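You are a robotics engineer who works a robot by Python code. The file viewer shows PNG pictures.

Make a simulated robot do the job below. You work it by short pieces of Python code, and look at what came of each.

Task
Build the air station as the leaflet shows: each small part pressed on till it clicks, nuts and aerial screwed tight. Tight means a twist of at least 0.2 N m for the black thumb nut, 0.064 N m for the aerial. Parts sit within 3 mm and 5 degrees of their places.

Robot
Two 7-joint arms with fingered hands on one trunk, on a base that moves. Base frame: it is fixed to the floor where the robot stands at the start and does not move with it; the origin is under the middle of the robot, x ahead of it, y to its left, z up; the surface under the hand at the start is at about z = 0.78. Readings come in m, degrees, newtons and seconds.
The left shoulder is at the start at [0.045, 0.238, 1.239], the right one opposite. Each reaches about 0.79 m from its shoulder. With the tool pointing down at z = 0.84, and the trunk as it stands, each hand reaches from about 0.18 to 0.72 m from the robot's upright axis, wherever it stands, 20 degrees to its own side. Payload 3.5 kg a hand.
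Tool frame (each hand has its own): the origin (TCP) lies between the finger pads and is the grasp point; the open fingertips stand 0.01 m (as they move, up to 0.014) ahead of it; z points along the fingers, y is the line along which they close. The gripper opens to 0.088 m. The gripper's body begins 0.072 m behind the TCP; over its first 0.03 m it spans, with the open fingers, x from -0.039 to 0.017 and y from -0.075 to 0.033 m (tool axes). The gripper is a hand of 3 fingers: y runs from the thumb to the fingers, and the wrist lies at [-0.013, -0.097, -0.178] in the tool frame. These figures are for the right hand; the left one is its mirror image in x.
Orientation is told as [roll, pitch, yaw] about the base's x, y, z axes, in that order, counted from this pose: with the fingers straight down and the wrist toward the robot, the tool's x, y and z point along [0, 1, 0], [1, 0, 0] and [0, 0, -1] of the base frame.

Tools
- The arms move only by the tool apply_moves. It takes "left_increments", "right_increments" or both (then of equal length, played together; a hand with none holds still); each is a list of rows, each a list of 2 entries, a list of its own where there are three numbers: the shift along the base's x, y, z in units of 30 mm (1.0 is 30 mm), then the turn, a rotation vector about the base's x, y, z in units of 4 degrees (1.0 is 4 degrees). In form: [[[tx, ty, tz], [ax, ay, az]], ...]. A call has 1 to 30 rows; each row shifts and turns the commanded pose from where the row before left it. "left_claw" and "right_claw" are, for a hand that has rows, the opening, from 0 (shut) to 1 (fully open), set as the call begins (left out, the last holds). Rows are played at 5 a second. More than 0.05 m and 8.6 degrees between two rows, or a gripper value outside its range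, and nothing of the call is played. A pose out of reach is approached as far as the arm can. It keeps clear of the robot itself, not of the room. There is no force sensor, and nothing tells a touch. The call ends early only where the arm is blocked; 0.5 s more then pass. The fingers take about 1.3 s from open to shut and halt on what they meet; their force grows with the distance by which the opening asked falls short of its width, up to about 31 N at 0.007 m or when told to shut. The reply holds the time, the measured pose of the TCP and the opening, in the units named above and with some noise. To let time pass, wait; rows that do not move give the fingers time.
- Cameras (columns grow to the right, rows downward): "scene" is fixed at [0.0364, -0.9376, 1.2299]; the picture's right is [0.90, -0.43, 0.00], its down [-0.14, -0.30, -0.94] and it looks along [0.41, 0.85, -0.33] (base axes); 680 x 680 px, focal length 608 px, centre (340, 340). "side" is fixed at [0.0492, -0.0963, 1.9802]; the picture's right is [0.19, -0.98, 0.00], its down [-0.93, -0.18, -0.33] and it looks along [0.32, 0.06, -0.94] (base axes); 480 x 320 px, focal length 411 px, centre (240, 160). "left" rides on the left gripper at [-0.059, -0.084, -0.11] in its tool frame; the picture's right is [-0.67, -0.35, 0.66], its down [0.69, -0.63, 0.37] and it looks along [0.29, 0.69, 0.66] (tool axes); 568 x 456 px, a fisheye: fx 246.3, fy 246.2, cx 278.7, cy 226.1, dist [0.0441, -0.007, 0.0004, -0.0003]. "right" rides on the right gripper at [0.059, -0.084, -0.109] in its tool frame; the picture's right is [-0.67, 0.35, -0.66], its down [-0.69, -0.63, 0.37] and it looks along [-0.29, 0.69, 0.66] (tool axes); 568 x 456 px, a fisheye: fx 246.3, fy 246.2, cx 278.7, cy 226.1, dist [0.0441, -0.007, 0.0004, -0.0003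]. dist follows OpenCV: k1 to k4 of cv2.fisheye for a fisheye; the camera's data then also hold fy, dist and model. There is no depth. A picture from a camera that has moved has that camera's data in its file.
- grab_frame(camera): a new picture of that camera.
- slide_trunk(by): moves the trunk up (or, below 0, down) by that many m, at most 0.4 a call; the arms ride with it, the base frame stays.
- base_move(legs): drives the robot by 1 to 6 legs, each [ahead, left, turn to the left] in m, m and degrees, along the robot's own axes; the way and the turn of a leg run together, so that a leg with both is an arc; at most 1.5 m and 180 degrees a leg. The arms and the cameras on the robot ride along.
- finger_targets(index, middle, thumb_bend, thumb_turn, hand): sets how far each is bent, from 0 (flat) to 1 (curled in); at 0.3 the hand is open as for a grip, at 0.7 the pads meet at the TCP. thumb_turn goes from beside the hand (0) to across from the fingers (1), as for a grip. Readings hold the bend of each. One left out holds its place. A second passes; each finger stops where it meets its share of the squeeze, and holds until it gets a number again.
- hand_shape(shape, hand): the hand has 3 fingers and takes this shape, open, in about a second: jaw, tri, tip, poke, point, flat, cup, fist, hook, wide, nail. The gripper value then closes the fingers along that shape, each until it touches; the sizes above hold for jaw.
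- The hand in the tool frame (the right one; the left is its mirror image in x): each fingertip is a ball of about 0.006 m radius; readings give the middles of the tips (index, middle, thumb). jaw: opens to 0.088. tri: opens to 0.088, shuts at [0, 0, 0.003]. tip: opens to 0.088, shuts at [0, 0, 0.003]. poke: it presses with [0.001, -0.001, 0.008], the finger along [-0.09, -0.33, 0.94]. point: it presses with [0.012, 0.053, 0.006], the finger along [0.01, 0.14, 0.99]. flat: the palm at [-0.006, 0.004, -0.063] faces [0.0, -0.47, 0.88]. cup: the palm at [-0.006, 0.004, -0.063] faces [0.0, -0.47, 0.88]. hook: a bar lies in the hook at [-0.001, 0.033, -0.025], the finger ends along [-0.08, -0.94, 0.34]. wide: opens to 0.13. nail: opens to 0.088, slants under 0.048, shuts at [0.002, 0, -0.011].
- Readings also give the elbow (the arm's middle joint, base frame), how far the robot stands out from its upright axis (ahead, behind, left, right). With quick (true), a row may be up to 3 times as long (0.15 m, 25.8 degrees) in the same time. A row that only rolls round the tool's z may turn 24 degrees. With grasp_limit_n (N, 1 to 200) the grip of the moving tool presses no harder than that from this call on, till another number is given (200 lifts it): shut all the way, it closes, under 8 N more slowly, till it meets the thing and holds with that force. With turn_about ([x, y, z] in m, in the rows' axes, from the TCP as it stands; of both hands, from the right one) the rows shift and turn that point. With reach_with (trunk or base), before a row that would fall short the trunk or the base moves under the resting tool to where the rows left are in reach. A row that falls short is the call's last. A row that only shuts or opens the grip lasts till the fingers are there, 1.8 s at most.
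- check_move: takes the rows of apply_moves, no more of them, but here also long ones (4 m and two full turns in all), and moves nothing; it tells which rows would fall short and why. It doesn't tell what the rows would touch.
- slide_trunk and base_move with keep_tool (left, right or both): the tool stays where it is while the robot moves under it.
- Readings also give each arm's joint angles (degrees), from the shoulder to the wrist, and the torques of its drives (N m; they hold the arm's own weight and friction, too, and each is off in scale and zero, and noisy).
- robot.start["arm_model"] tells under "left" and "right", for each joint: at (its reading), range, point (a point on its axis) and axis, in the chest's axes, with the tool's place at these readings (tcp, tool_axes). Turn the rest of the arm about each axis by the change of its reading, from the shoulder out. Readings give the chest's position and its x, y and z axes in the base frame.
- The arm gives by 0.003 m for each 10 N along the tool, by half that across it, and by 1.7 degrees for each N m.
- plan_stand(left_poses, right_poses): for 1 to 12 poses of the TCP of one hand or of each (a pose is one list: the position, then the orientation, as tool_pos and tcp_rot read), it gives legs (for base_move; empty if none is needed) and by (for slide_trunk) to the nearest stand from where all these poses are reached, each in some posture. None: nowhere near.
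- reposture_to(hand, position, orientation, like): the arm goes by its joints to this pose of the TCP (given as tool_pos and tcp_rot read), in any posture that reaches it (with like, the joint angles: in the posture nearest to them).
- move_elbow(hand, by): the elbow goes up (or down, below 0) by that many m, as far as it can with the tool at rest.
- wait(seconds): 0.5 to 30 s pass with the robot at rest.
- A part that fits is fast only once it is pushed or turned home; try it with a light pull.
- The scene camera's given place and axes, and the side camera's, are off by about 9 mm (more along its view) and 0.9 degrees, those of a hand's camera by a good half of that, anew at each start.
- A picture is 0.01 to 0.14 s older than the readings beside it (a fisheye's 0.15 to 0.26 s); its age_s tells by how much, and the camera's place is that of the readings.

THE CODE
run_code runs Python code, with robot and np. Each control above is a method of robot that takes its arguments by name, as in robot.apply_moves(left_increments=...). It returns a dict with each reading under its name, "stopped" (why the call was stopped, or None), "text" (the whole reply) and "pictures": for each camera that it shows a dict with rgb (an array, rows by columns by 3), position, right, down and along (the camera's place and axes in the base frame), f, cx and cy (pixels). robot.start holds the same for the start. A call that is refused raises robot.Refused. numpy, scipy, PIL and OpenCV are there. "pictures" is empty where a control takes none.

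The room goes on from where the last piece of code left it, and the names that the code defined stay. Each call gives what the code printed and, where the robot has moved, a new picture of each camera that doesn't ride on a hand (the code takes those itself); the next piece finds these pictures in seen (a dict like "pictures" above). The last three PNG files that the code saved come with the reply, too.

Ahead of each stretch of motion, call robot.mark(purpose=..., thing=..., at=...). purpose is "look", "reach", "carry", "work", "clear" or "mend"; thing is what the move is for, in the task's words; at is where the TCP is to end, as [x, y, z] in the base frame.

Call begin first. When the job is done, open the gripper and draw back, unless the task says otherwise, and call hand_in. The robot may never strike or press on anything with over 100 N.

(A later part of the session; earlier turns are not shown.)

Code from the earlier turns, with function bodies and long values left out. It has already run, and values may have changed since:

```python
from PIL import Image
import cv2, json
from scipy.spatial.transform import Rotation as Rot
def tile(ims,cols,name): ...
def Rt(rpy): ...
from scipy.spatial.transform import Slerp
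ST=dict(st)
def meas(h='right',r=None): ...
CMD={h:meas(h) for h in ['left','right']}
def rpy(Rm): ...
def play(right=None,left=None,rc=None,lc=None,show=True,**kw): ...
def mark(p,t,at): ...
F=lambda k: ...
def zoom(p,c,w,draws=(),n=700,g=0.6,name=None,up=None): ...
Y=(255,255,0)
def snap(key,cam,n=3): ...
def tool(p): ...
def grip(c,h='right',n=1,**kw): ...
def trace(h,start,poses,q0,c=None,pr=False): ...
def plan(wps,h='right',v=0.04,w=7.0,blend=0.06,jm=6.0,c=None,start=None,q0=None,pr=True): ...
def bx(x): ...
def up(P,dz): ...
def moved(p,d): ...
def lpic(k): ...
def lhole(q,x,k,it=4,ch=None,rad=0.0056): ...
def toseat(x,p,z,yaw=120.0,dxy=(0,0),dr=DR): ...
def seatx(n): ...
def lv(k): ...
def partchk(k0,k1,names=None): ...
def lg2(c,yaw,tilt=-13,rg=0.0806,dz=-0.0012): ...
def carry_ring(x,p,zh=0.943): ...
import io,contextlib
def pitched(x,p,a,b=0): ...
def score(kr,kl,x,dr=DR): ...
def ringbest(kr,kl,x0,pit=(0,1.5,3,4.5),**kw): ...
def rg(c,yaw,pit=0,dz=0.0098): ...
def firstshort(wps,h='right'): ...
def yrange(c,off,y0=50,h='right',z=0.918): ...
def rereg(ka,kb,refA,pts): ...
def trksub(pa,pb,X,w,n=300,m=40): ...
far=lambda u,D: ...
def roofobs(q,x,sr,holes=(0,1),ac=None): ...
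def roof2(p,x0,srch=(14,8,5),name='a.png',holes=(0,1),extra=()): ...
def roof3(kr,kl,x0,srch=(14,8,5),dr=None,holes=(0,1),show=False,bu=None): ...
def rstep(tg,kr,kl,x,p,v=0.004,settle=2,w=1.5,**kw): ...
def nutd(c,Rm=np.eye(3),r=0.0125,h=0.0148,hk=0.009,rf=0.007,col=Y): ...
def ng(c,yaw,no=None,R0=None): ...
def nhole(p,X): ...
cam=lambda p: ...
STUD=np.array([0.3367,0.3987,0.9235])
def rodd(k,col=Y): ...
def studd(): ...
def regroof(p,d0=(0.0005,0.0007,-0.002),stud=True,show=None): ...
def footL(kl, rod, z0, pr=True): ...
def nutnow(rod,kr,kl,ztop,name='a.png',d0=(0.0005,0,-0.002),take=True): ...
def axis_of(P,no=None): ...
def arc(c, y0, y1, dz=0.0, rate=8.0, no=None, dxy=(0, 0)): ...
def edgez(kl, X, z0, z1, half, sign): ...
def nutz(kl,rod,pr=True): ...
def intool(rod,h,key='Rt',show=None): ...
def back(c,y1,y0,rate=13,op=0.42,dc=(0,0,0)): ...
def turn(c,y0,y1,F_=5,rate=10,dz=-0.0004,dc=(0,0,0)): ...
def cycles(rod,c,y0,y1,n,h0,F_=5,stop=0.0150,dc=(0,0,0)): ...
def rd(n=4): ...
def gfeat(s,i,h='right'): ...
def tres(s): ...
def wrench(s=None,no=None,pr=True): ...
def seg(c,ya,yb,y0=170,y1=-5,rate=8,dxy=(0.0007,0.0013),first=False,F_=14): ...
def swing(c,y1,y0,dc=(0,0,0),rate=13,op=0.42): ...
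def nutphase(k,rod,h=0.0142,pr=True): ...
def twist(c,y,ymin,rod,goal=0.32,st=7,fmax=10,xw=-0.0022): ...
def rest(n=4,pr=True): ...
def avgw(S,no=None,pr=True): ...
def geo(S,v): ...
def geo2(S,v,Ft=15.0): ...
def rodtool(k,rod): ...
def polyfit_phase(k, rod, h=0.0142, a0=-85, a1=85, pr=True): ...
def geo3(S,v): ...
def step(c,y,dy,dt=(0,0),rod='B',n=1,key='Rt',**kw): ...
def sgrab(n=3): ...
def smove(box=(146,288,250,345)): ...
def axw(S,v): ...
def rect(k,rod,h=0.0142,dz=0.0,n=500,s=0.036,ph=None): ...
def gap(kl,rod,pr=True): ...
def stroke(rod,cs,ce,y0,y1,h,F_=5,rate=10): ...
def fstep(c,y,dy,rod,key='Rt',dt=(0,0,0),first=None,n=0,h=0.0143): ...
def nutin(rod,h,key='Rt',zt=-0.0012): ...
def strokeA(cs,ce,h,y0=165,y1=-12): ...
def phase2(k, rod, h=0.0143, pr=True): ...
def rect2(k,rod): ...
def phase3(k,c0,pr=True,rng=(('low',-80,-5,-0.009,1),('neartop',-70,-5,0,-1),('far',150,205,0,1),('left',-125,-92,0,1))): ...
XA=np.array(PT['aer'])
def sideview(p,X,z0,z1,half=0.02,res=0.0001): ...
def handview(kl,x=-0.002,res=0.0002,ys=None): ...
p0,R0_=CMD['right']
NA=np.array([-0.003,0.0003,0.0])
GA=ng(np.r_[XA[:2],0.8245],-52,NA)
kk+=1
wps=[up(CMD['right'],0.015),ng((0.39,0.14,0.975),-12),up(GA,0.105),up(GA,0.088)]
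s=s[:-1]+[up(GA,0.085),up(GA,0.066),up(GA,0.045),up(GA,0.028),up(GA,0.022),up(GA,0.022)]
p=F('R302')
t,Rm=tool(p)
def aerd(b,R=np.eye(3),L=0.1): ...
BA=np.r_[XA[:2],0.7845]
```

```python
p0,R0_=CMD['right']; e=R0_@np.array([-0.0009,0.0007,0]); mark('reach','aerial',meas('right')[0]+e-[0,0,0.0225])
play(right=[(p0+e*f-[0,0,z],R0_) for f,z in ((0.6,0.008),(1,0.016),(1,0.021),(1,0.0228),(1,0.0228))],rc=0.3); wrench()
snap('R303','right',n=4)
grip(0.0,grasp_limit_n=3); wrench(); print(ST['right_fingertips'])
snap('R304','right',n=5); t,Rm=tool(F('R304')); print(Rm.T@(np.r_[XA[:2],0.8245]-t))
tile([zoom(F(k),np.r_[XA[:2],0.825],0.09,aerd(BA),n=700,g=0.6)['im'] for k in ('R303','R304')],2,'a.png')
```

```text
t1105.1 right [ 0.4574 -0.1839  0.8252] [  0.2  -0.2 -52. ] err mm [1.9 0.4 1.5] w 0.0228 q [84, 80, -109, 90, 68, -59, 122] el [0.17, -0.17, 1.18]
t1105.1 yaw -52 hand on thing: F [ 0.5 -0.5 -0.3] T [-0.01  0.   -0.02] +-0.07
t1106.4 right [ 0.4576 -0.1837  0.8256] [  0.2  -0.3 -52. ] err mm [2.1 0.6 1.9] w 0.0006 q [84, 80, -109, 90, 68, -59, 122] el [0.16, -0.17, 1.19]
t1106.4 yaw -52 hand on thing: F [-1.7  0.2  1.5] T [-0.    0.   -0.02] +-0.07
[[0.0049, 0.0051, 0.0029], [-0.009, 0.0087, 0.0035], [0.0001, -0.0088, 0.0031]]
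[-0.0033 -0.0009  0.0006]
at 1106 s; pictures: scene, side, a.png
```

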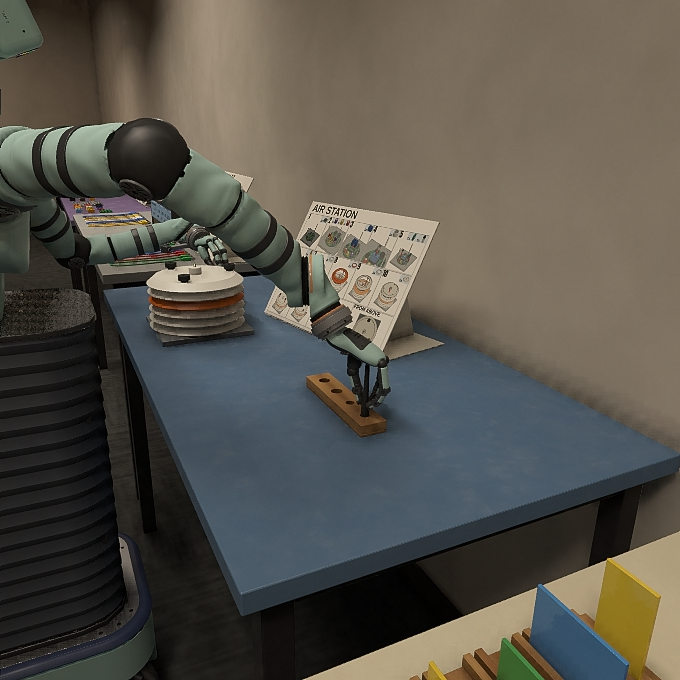

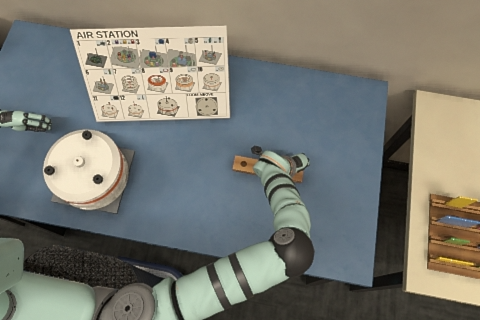

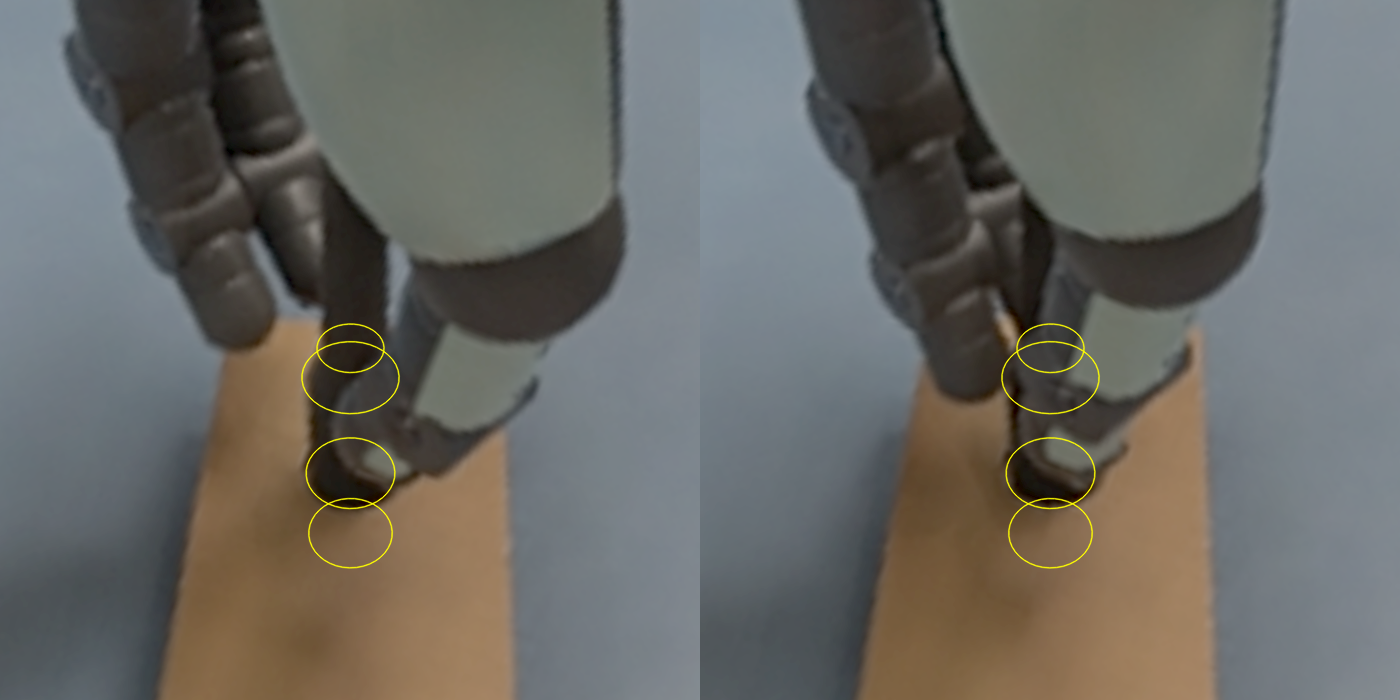

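```python
mark('carry','aerial',STUD+[0,0,0.05])
P0=CMD['right']; snap('S_a0','scene',n=6)
play(right=[up(P0,z) for z in (0.004,0.011,0.019,0.028,0.036,0.04,0.04)]); print(ST['right_fingertips'])
snap('R305','right',n=5); snap('S_a1','scene',n=6)
tile([zoom(F('R305'),np.r_[XA[:2],0.85],0.11,aerd(BA+[0,0,0.04]),n=600,g=0.6)['im'],zoom(F('S_a0'),np.r_[XA[:2],0.85],0.16,aerd(BA),n=600,g=0.6)['im'],zoom(F('S_a1'),np.r_[XA[:2],0.85],0.16,aerd(BA+[0,0,0.04]),n=600,g=0.6)['im']],3,'a.png')
```

```text
t1108.3 right [ 0.4567 -0.1844  0.8649] [  0.2  -0.3 -52. ] err mm [ 1.2 -0.1  1.2] w 0.0 q [88, 84, -108, 94, 73, -63, 119] el [0.15, -0.18, 1.2]
[[0.0049, 0.0051, 0.0029], [-0.0089, 0.0104, 0.0044], [0.0006, -0.007, 0.0026]]
at 1108 s; pictures: scene, side, a.png
```

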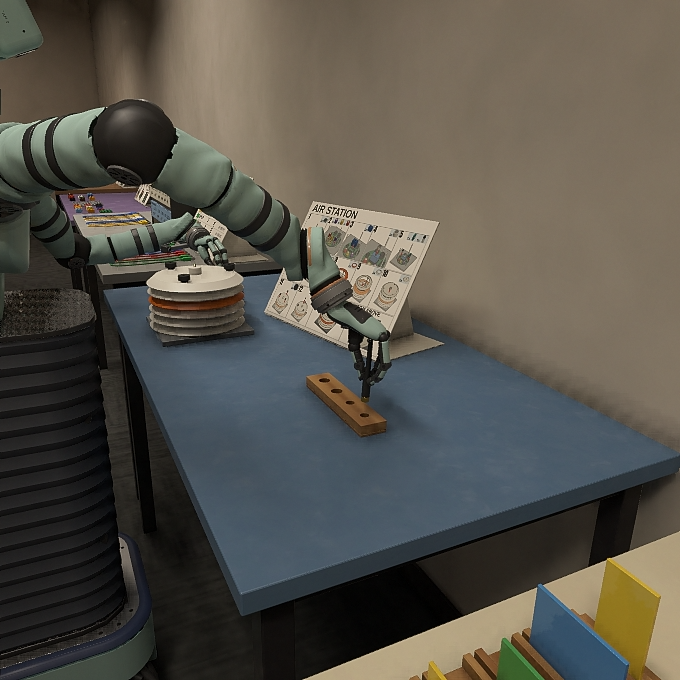

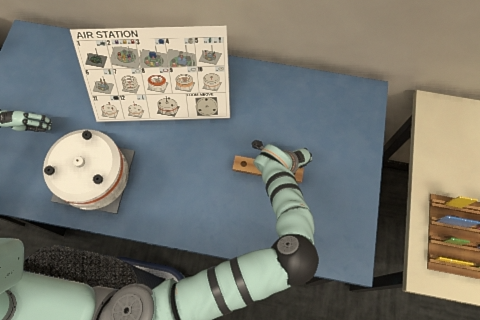

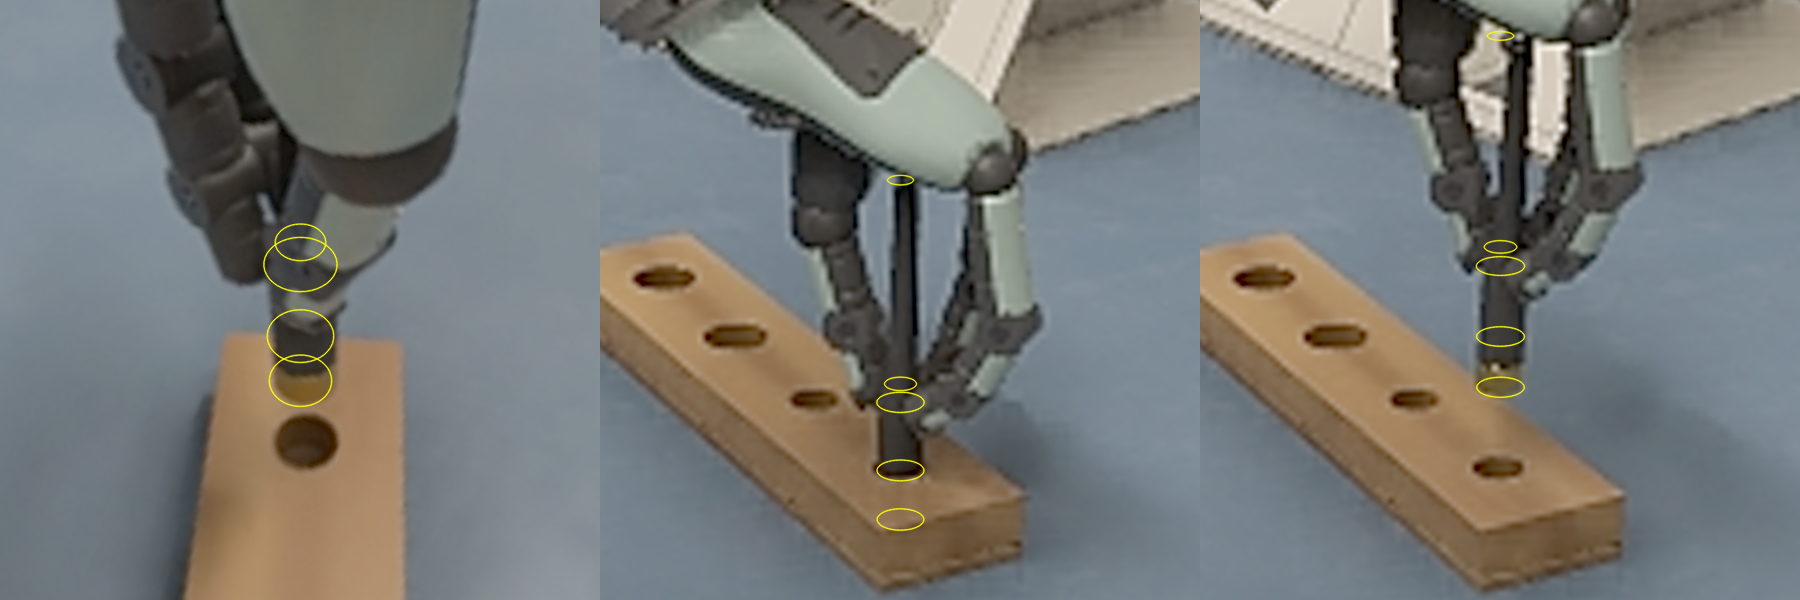

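```python
UA=np.array([0.0,np.tan(np.radians(3.3)),-1.0]); UA/=np.linalg.norm(UA); BT=np.array([-0.004,-0.0007,0.0405])
def ag(X,yaw,u=None,b=None):
    u=UA if u is None else u; b=BT if b is None else b; R0=Rt((0,0,yaw)); ub=R0@u; ax=np.cross(ub,[0,0,1.]); n=np.linalg.norm(ax)
    R_=(Rot.from_rotvec(ax/n*np.arcsin(n)).as_matrix() if n>1e-9 else np.eye(3))@R0; return (np.array(X,float)-R_@b,R_)
TS=np.r_[STUD[:2],0.929]
for ya in (175,165):
    wps=[up(CMD['right'],0.05),ag((0.42,0.10,0.955),50),ag(TS+[0.008,-0.04,0.028],ya-14),ag(TS+[0,0,0.01],ya)]
    print(ya,firstshort(wps)); s=plan(wps,v=0.042,w=8.3,blend=0.025,jm=10)
    st=[ag(TS-[0,0,0.003],y) for y in np.arange(ya,-36,-10)]; Q,E=trace('right',s[-1],st,plan.q,None); print(np.c_[np.arange(ya,-36,-10),Q[-len(st):].round()][[0,1,5,10,-4,-3,-2,-1]],E[:,0].max())
```

```text
175 (4, 'joint 5 at its end (1 is at the shoulder)')
rows 35 q2 max 95 q range [87, 8, -108, 57, 72, -140, -47] [101, 95, -51, 118, 164, -38, 119] end [91, 8, -56, 57, 164, -140, -47] ikerr 0.0136 elbow z min 1.09 end el [0.28 0.16 1.09]
[[ 175.   90.    8.  -58.   57.  164. -139.  -49.]
 [ 165.   87.    9.  -53.   61.  159. -135.  -42.]
 [ 125.   73.   17.  -43.   85.  129. -108.  -16.]
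 [  75.   68.   24.  -47.  110.   89.  -91.   37.]
 [  -5.   90.   14.  -69.  108.  100. -144.  162.]
 [ -15.  102.   14.  -78.  104.  108. -136.  172.]
 [ -25.  122.   12.  -96.   99.  114. -111.  172.]
 [ -35.  133.    7. -106.   93.  124.  -98.  172.]] 0.007357341245477949
165 (None, '')
rows 31 q2 max 95 q range [88, 11, -108, 61, 72, -133, -43] [101, 95, -56, 118, 162, -38, 119] end [90, 11, -56, 61, 162, -133, -43] ikerr 0.0001 elbow z min 1.11 end el [0.29 0.14 1.11]
[[ 165.   88.   10.  -55.   61.  160. -133.  -43.]
 [ 155.   83.   12.  -50.   67.  152. -127.  -37.]
 [ 115.   72.   20.  -44.   91.  121. -100.   -9.]
 [  65.   70.   25.  -50.  113.   83.  -92.   51.]
 [  -5.   92.   15.  -71.  108.  100. -141.  161.]
 [ -15.  102.   14.  -78.  104.  108. -136.  172.]
 [ -25.  122.   12.  -96.   99.  114. -111.  172.]
 [ -35.  133.    7. -106.   93.  124.  -98.  172.]] 5.5261529067059414e-05
at 1108 s; pictures: scene, side
```

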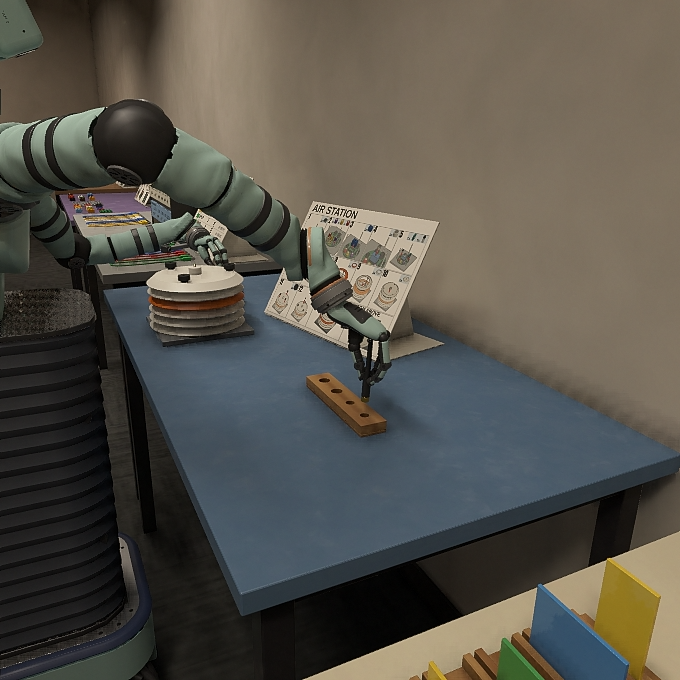

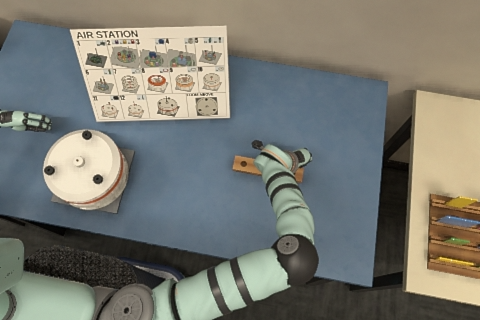

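```python
wps=[up(CMD['right'],0.035),ag((0.42,0.08,0.955),45),ag(TS+[0.008,-0.04,0.026],147),ag(TS+[0,0,0.01],160)]
print(firstshort(wps)); s=plan(wps,v=0.042,w=8.4,blend=0.025,jm=10); mark('carry','aerial',ag(TS,160)[0])
play(right=s+([s[-1]] if len(s)!=30 else [])); print(ST['right_fingertips'])
snap('R306','right',n=6); snap('L180','left',n=8)
def sv(p,X,z0,z1,half=0.02,res=0.0001,g=0.6):
    im,zs,us,s_=sideview(p,X,z0,z1,half,res); im=(np.clip(im/255,0,1)**g*255).astype(np.uint8).copy()
    for z in np.arange(np.ceil(z0*200)/200,z1,0.005):
        j=int((z1-z)/res); cv2.line(im,(0,j),(20,j),Y,1); cv2.putText(im,'%.3f'%z,(24,j+4),0,0.45,Y,1)
    for j in range(0,im.shape[0],20): im[j:j+8,im.shape[1]//2]=(0,255,255)
    return im
p=F('R306'); d=regroof(p); pp=moved(p,d)
Image.fromarray(np.hstack([sv(lpic('L180'),STUD,0.915,1.045,0.03,0.000125),sv(pp,STUD,0.915,1.045,0.03,0.000125)])).save('a.png')
```

```text
(None, '')
rows 30 q2 max 95 q range [88, 13, -108, 64, 70, -126, -43] [102, 95, -57, 118, 159, -37, 119] end [89, 13, -57, 64, 159, -126, -43] ikerr 0.0001 elbow z min 1.11 end el [0.3  0.13 1.11]
t1115.4 right [0.3377 0.395  0.9798] [  0.2  -3.6 159.9] err mm [0.8 0.6 0.3] w 0.0018 q [93, 16, -64, 65, 162, -119, -49] el [0.3, 0.12, 1.13]
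[[0.0043, 0.004, 0.0032], [-0.009, 0.0093, 0.0038], [0.0006, -0.007, 0.0026]]
reg mm [ 0.7  0.7 -0.3] n 103 med 0.71 |
at 1115 s; pictures: scene, side, a.png
```

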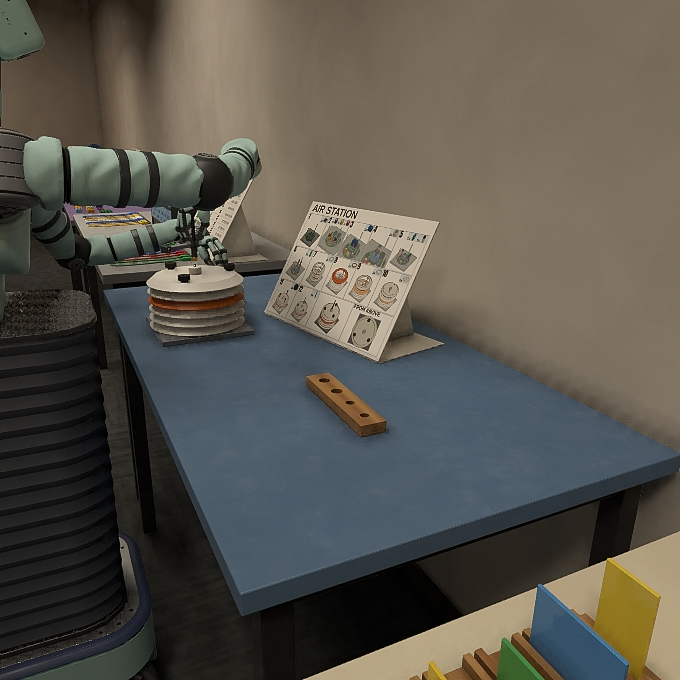

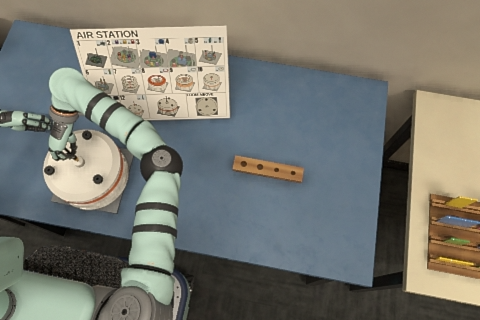

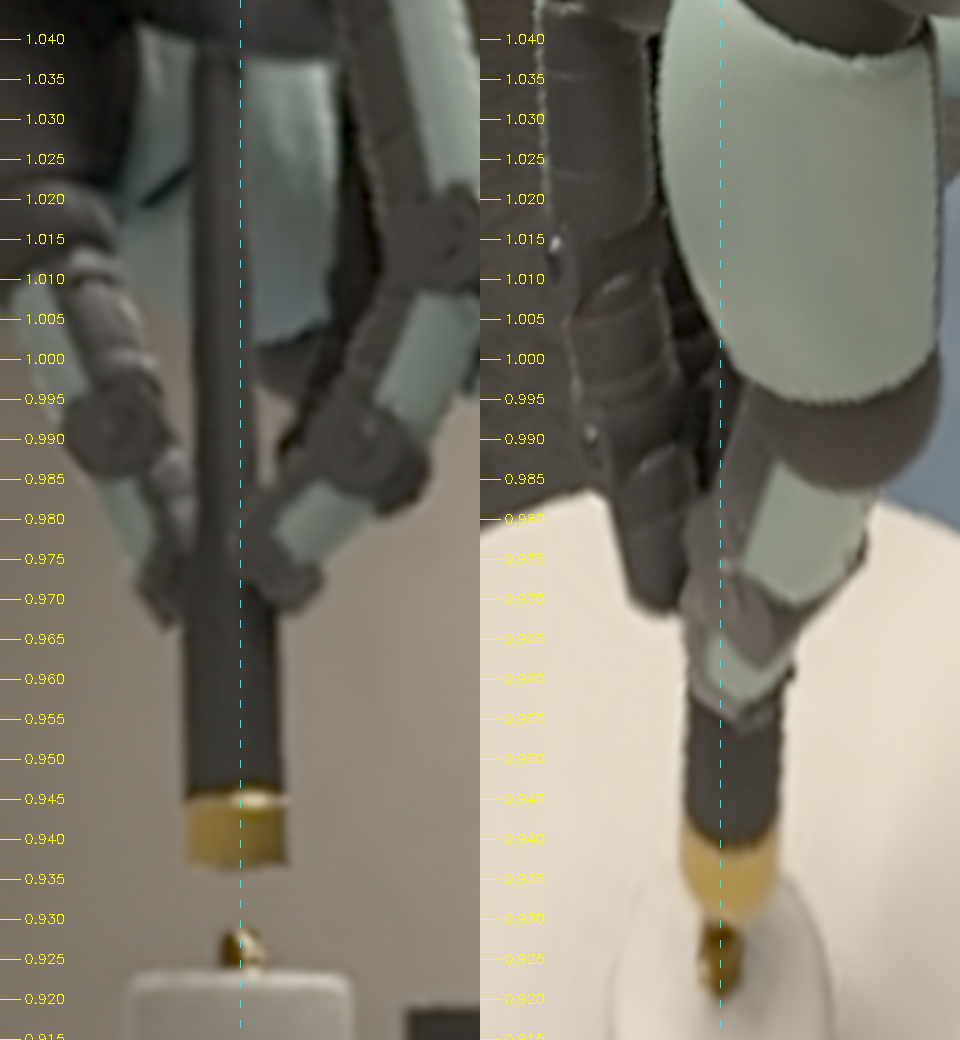

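```python
def edges(p,X,zlist,half=0.012,dark=True,ch=None,win=0.001):
    im,zs,us,s_=sideview(p,X,min(zlist)-0.003,max(zlist)+0.003,half,0.00005); g=im.mean(2) if ch is None else im[...,ch]; o=[]
    for z in zlist:
        row=g[abs(zs-z)<win].mean(0); d=np.gradient(row)*(1 if dark else -1)
        def cen(dd):
            j=dd.argmax(); w=(dd-0.5*dd[j]).clip(0)*(abs(us-us[j])<0.0012); return (w*us).sum()/w.sum()
        a=cen(-d); b=cen(d); o.append((z,(a+b)/2,b-a))
    return np.array(o),s_
def aeraxis(kl,kr,zb,pr=True,reg=True):
    pl=lpic(kl); p=F(kr)
    with contextlib.redirect_stdout(io.StringIO()): pp=moved(p,regroof(p))
    el,sl_=edges(pl,STUD,zb+np.arange(0.012,0.029,0.003)); ew,_=edges(pl,STUD,zb+np.array([0.052,0.055,0.058,0.061]),half=0.008)
    er,sr=edges(pp,STUD,zb+np.arange(0.004,0.0201,0.002),ch=2)
    if pr: print('left',(el*1000).round(2).tolist(),(ew*1000).round(2).tolist(),sl_.round(2)); print('right',(er*1000).round(2).tolist(),sr.round(2))
    return el,ew,er,sl_,sr,pl,pp
el,ew,er,sl_,sr,pl,pp=aeraxis('L180','R306',0.9368)
print('boss left',(edges(pl,STUD,[0.912,0.916,0.920],half=0.018,dark=False)[0]*1000).round(2).tolist(),(edges(pl,STUD,[0.9255],half=0.006,ch=2)[0]*1000).round(2))
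print('stud right',(edges(pp,STUD,[0.9235,0.925,0.927],half=0.006,ch=2)[0]*1000).round(2).tolist())
print('top',(edges(pl,STUD,[1.01,1.015,1.02,1.025,1.03],half=0.008)[0]*1000).round(2).tolist())
```

```text
left [[948.8, -0.77, 12.74], [951.8, -0.96, 12.57], [954.8, -1.0, 12.65], [957.8, -1.03, 12.62], [960.8, -1.09, 12.6], [963.8, -1.24, 12.52]] [[988.8, 3.33, -1.99], [991.8, -1.82, 8.14], [994.8, -1.95, 7.98], [997.8, -2.42, 7.49]] [-1.  0.  0.]
right [[940.8, 1.15, 12.66], [942.8, 1.38, 12.31], [944.8, 1.44, 12.51], [946.8, 1.45, 12.36], [948.8, 1.57, 12.57], [950.8, 1.55, 12.53], [952.8, 1.68, 12.66], [954.8, 1.73, 12.42], [956.8, 1.84, 12.52]] [0.78 0.62 0.  ]
boss left [[912.0, -0.4, 28.67], [916.0, 13.29, 1.49], [920.0, 13.09, 1.68]] [[925.5   -1.19   3.06]]
stud right [[923.5, -0.04, 5.58], [925.0, -0.1, 5.85], [927.0, 0.13, 5.77]]
top [[1010.0, -2.49, 7.72], [1015.0, -2.71, 7.25], [1020.0, -2.95, 6.6], [1025.0, -3.36, 7.27], [1030.0, -1.27, 10.31]]
at 1115 s; pictures: none, as the robot has not moved
```

```python
p=F('R306'); d=regroof(p); t,Rm=tool(p); tt=t+d[:3]; Rc=CMD['right'][1]
bot=np.r_[STUD[:2]+[0.0007,0.0009],0.9370]; ax=np.array([0.029,0.025,1]); ax/=np.linalg.norm(ax)
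UA=Rc.T@ax; BT=Rc.T@(bot-tt); print(UA.round(4),(BT*1000).round(1)); BT=BT+[0.001,-0.0005,0]
OA=CMD['right'][0]+Rc@BT-bot; print(OA*1000)
A1=ag(TS+OA+[0,0,0.002],160); A0=CMD['right']
mid=((A0[0]+A1[0])/2,Slerp([0,1],Rot.from_matrix([A0[1],A1[1]]))(0.6).as_matrix())
print(firstshort([A1])); play(right=[mid,A1,A1]); print(ST['right_fingertips'])
snap('R307','right',n=6); snap('L181','left',n=8)
el,ew,er,sl_,sr,pl,pp=aeraxis('L181','R307',0.931)
Image.fromarray(np.hstack([sv(pl,STUD,0.915,1.0,0.025,0.0001),sv(pp,STUD,0.915,1.0,0.025,0.0001)])).save('a.png')
```

```text
reg mm [ 0.7  0.7 -0.3] n 103 med 0.71 | [-0.0334  0.0389 -0.9987] [-3.7 -0.6 42.1]
[-0.846  -2.2595  0.3548]
(None, '')
t1116.3 right [0.3345 0.3932 0.9731] [ -1.9  -2.7 160. ] err mm [-0.4  0.8 -0.3] w 0.0018 q [91, 17, -63, 69, 158, -116, -50] el [0.3, 0.11, 1.12]
[[0.0043, 0.004, 0.0032], [-0.009, 0.0093, 0.0038], [0.0006, -0.007, 0.0026]]
left [[943.0, -0.62, 12.52], [946.0, -0.49, 12.47], [949.0, -0.51, 12.41], [952.0, -0.58, 12.41], [955.0, -0.58, 12.45], [958.0, -0.53, 12.51]] [[983.0, 4.65, -2.17], [986.0, -0.52, 8.08], [989.0, -0.48, 7.75], [992.0, -6.04, -3.44]] [-1.  0.  0.]
right [[935.0, 0.13, 12.18], [937.0, 0.13, 12.62], [939.0, 0.07, 12.56], [941.0, 0.08, 12.71], [943.0, -0.03, 12.81], [945.0, 0.03, 12.72], [947.0, 0.05, 12.75], [949.0, 0.06, 12.78], [951.0, 0.03, 12.83]] [0.82 0.57 0.  ]
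at 1116 s; pictures: scene, side, a.png
```

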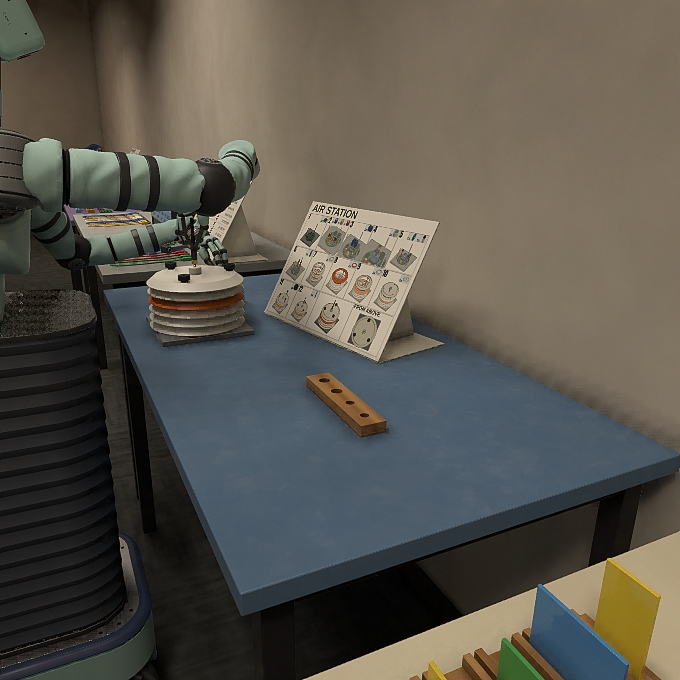

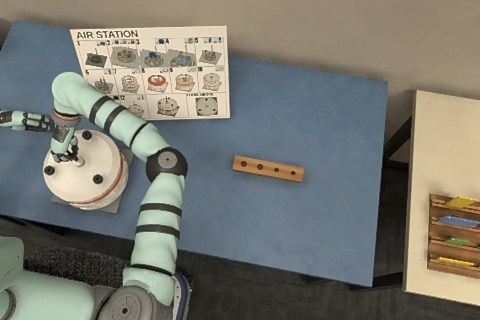

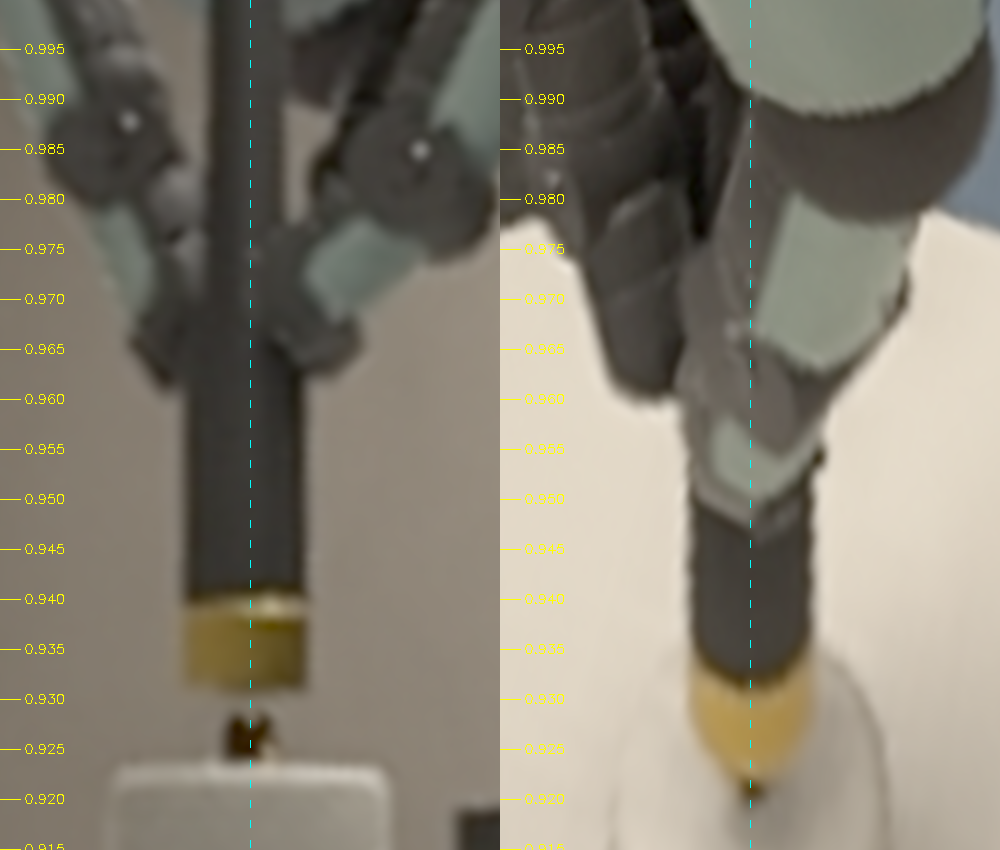

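```python
OA=OA+[-0.0006,0.0009,0]
play(right=[ag(TS+OA+[0,0,z],160) for z in (0.0012,-0.0008,-0.0028,-0.0028)]); wrench(); print(ST['right_fingertips'])
snap('R308','right',n=6); snap('L182','left',n=8)
el,ew,er,sl_,sr,pl,pp=aeraxis('L182','R308',0.9265)
Image.fromarray(np.hstack([sv(pl,STUD,0.915,1.0,0.025,0.0001),sv(pp,STUD,0.915,1.0,0.025,0.0001)])).save('a.png')
```

```text
t1117.2 right [0.3347 0.3941 0.9692] [ -1.9  -2.7 160. ] err mm [0.4 0.8 0.6] w 0.0018 q [91, 17, -63, 69, 158, -116, -50] el [0.3, 0.11, 1.12]
t1117.2 yaw 160 hand on thing: F [-0.4  0.6 -0.5] T [-0.03 -0.02  0.02] +-0.07
[[0.0036, 0.0033, 0.0023], [-0.009, 0.0093, 0.0038], [0.0006, -0.007, 0.0026]]
left [[938.5, 0.15, 12.48], [941.5, 0.09, 12.49], [944.5, 0.09, 12.63], [947.5, 0.11, 12.6], [950.5, 0.12, 12.38], [953.5, 0.11, 12.45]] [[978.5, 5.34, -2.09], [981.5, 0.24, 8.07], [984.5, 0.17, 8.04], [987.5, 0.23, 7.77]] [-1.  0.  0.]
right [[930.5, 2.43, 17.5], [932.5, -0.06, 12.03], [934.5, 0.07, 12.5], [936.5, 0.06, 12.44], [938.5, -0.01, 12.48], [940.5, -0.07, 12.35], [942.5, 0.01, 12.53], [944.5, -0.11, 12.56], [946.5, 0.09, 12.5]] [0.82 0.57 0.  ]
at 1117 s; pictures: scene, side, a.png
```

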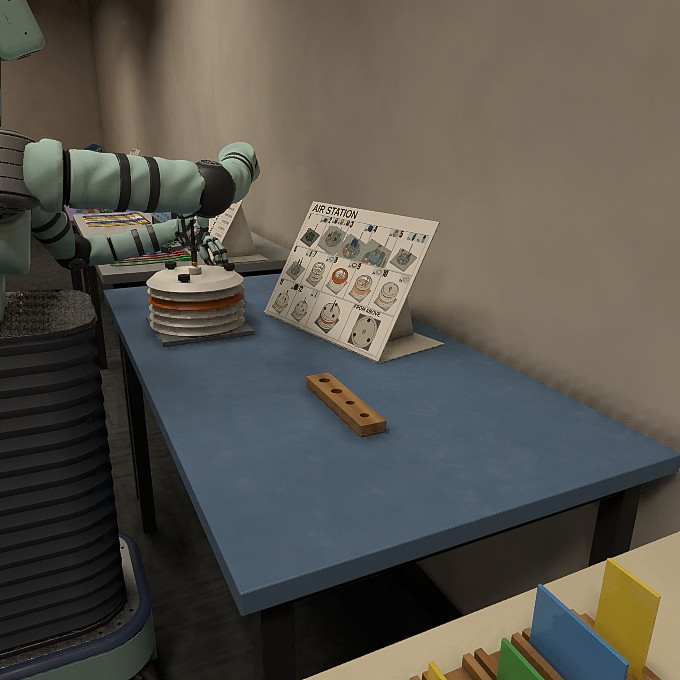

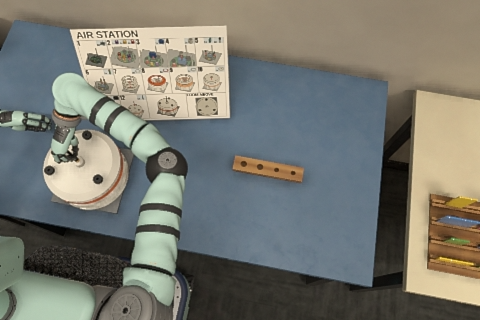

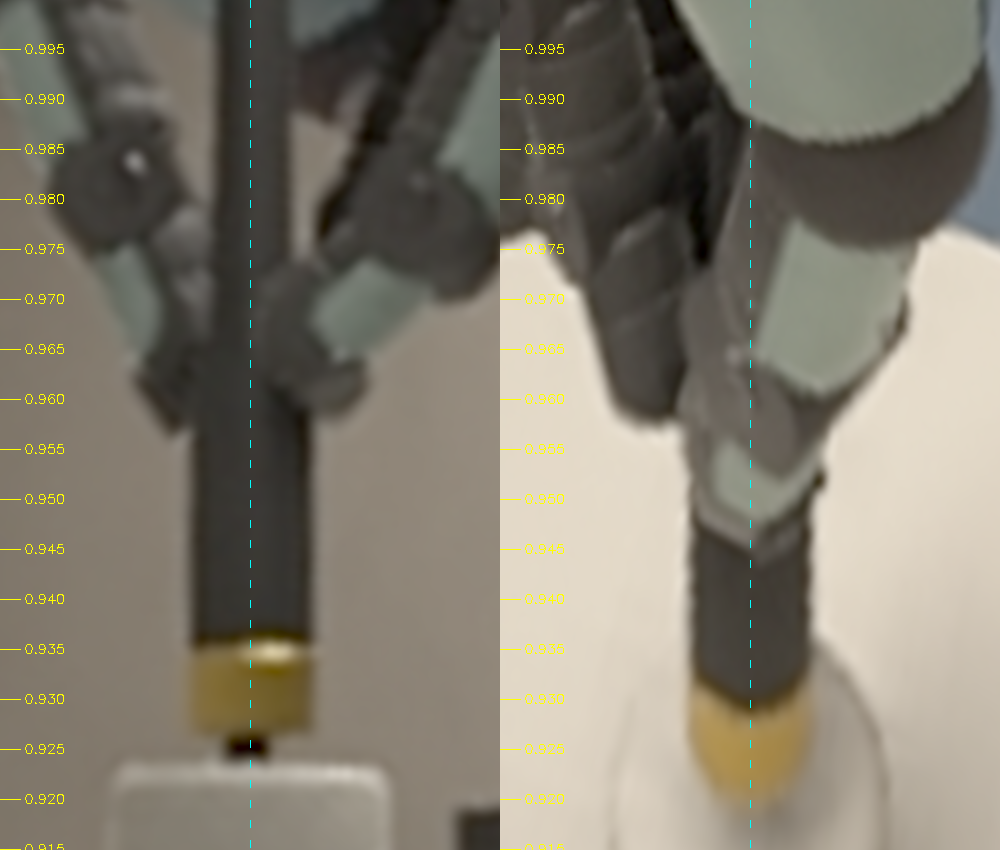

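```python
def aerz(kl,pr=True):
    a=edgez(kl,STUD,0.9305,0.9385,np.linspace(-0.0045,0.0045,19),-1); b=edgez(kl,STUD,0.9205,0.9265,np.r_[np.linspace(-0.012,-0.008,9),np.linspace(0.008,0.012,9)],-1)
    roof=edgez(kl,np.array([0.375,0.40,0]),0.904,0.911,np.linspace(-0.01,0.01,15),-1)
    if pr: print(kl,'gold top %.2f boss %.2f roof %.2f  over boss %.2f over roof %.2f'%(a*1000,b*1000,roof*1000,(a-b)*1000,(a-roof)*1000))
    return a-roof
aerz('L182')
mark('work','aerial',ag(TS+OA,-10)[0])
play(right=[ag(TS+OA+[0,0,-0.004],160)]*2); wrench(); snap('L183','left',n=8); aerz('L183'); print(ST['right_fingertips'])
```

```text
L182 gold top 935.58 boss 923.40 roof 907.40  over boss 12.18 over roof 28.18
t1117.8 right [0.3342 0.394  0.9681] [ -1.9  -2.7 160. ] err mm [-0.1  0.7  0.7] w 0.0017 q [91, 17, -63, 69, 158, -116, -50] el [0.3, 0.11, 1.12]
t1117.8 yaw 160 hand on thing: F [-1.  -0.7 -1.5] T [0.04 0.04 0.04] +-0.07
L183 gold top 934.88 boss 923.36 roof 907.33  over boss 11.52 over roof 27.55
[[0.0036, 0.0033, 0.0023], [-0.0093, 0.0086, 0.0027], [0.0006, -0.007, 0.0026]]
at 1118 s; pictures: scene, side
```

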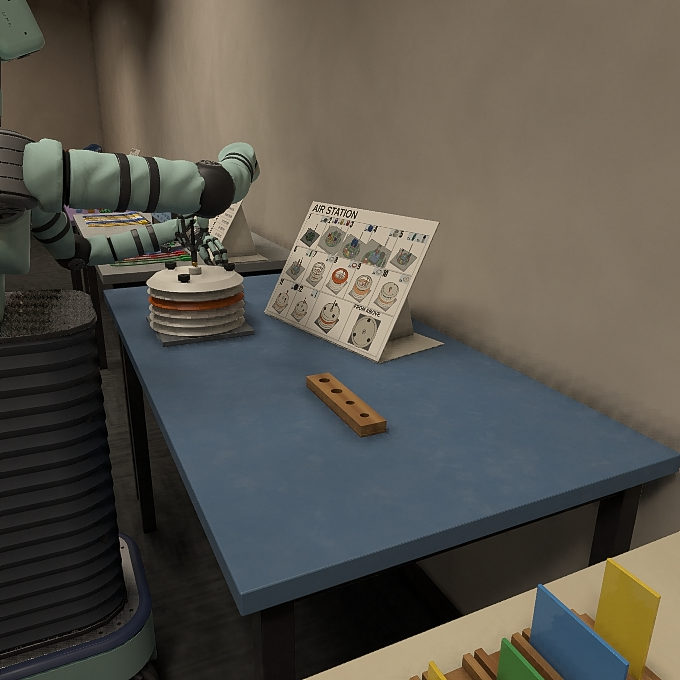

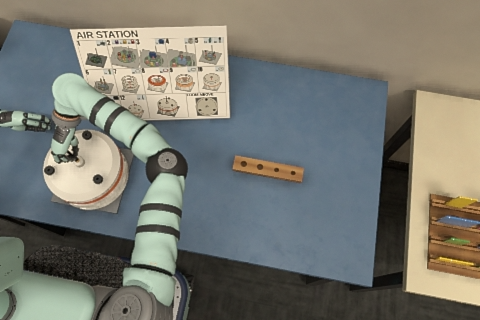

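```python
snap('L183','left',n=8); aerz('L183')
def aarc(X,y0,y1,dX=(0,0,0),rate=10):
    n=max(2,int(np.ceil(abs(y1-y0)/rate+1.2))); w=np.ones(n); w[0]=0.5; w[-1]=0.4
    if n>4: w[1]=0.9; w[-2]=0.85
    f=np.cumsum(w)/w.sum(); return [ag(np.array(X)+np.array(dX)*u,y0+(y1-y0)*u) for u in f]
Xa=TS+OA+[0,0,-0.004]; dX=np.array([0.0008,0.0015,-0.001])
s=aarc(Xa,160,-10,dX); print(firstshort(s[1::2]))
play(right=s+[s[-1]]); wrench(); print(ST['right_fingertips'])
snap('R309','right',n=6); snap('L184','left',n=8); aerz('L184')
el,ew,er,sl_,sr,pl,pp=aeraxis('L184','R309',0.9255)
Image.fromarray(np.hstack([sv(pl,STUD,0.915,1.0,0.025,0.0001),sv(pp,STUD,0.915,1.0,0.025,0.0001)])).save('a.png')
```

```text
L183 gold top 934.87 boss 923.35 roof 907.33  over boss 11.52 over roof 27.54
(None, '')
t1122.1 right [0.3365 0.4042 0.9679] [-1.6 -2.3 -9.8] err mm [0.2 1.3 1.5] w 0.0003 q [115, 18, -90, 105, 104, -112, 159] el [0.28, 0.15, 1.23]
t1122.1 yaw -10 hand on thing: F [ 1.9 -1.2 -2.2] T [-0.01 -0.04 -0.01] +-0.07
[[0.0036, 0.0033, 0.0023], [-0.0085, 0.008, 0.0037], [-0.0005, -0.0081, 0.0029]]
L184 gold top 934.26 boss 923.22 roof 907.20  over boss 11.04 over roof 27.06
left [[937.5, -0.51, 12.58], [940.5, -0.56, 12.49], [943.5, -0.53, 12.43], [946.5, -0.49, 12.48], [949.5, -0.52, 12.44], [952.5, -0.6, 12.4]] [[977.5, -0.76, 7.93], [980.5, -0.7, 8.04], [983.5, -0.74, 8.03], [986.5, -0.78, 8.02]] [-1.  0.  0.]
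right [[929.5, -0.12, 11.2], [931.5, 0.11, 12.37], [933.5, -0.0, 12.74], [935.5, 0.11, 12.76], [937.5, 0.08, 12.59], [939.5, 0.11, 12.59], [941.5, 0.02, 12.48], [943.5, 0.01, 12.76], [945.5, 0.18, 13.04]] [-0.71 -0.7   0.  ]
at 1122 s; pictures: scene, side, a.png
```

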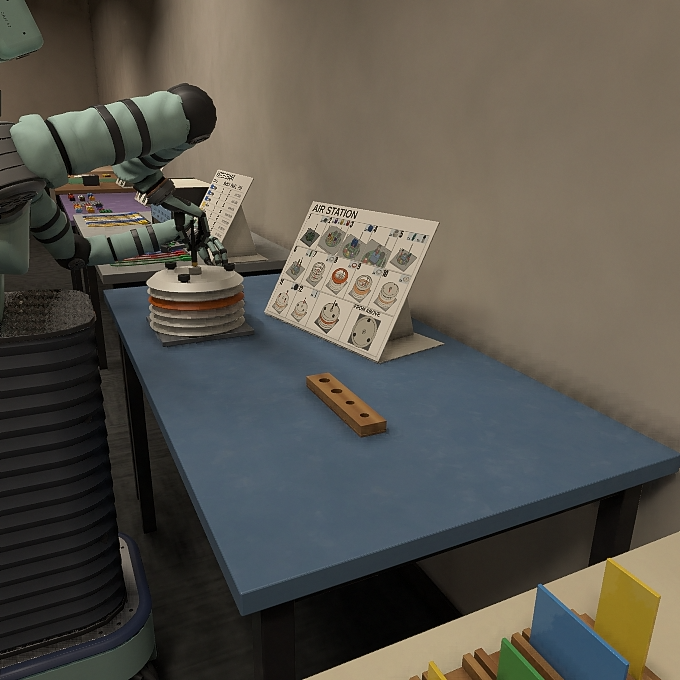

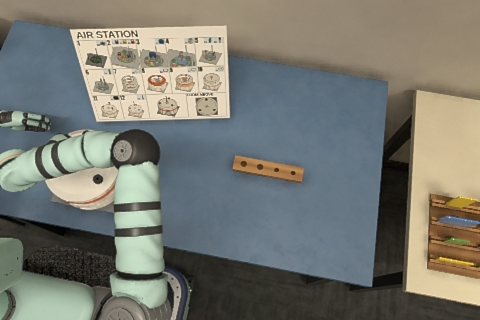

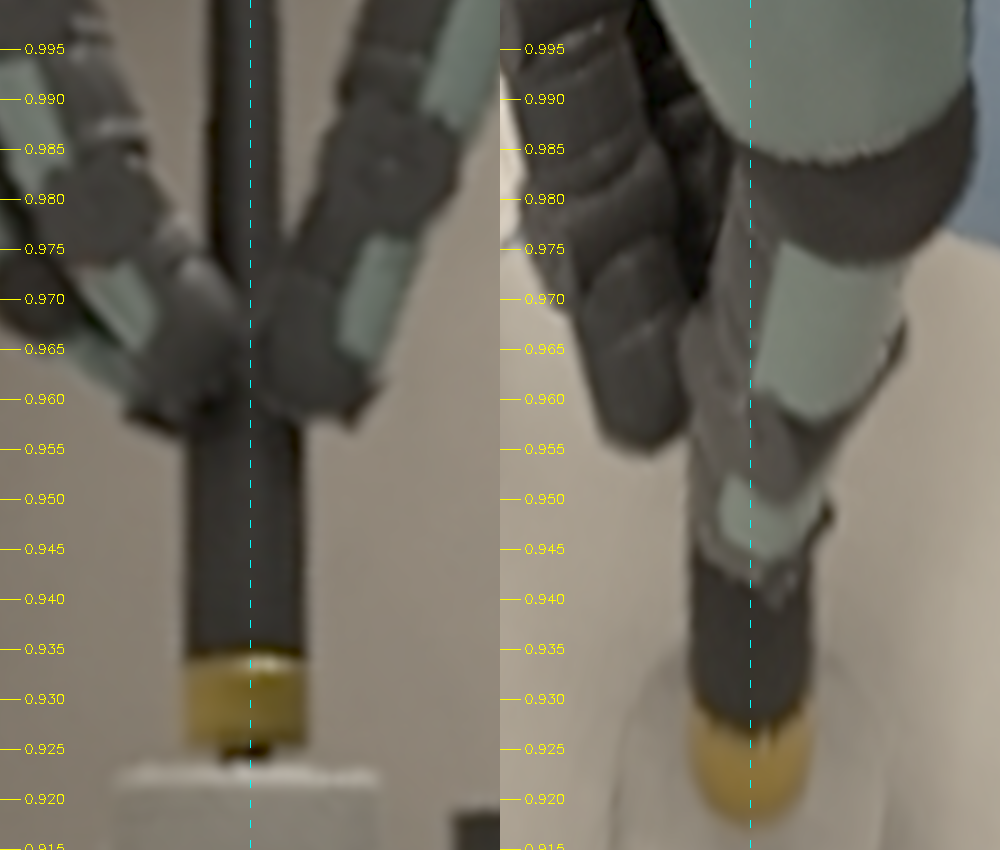

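```python
snap('S_a2','scene',n=8)
Image.fromarray(np.hstack([sv(lpic('L184'),STUD,0.95,1.06,0.03,0.000125,g=0.5),sv(lpic('L183'),STUD,0.95,1.06,0.03,0.000125,g=0.5),sv(F('S_a2'),STUD,0.95,1.06,0.03,0.000125,g=0.5)])).save('a.png')
```

```text
at 1122 s; pictures: a.png
```

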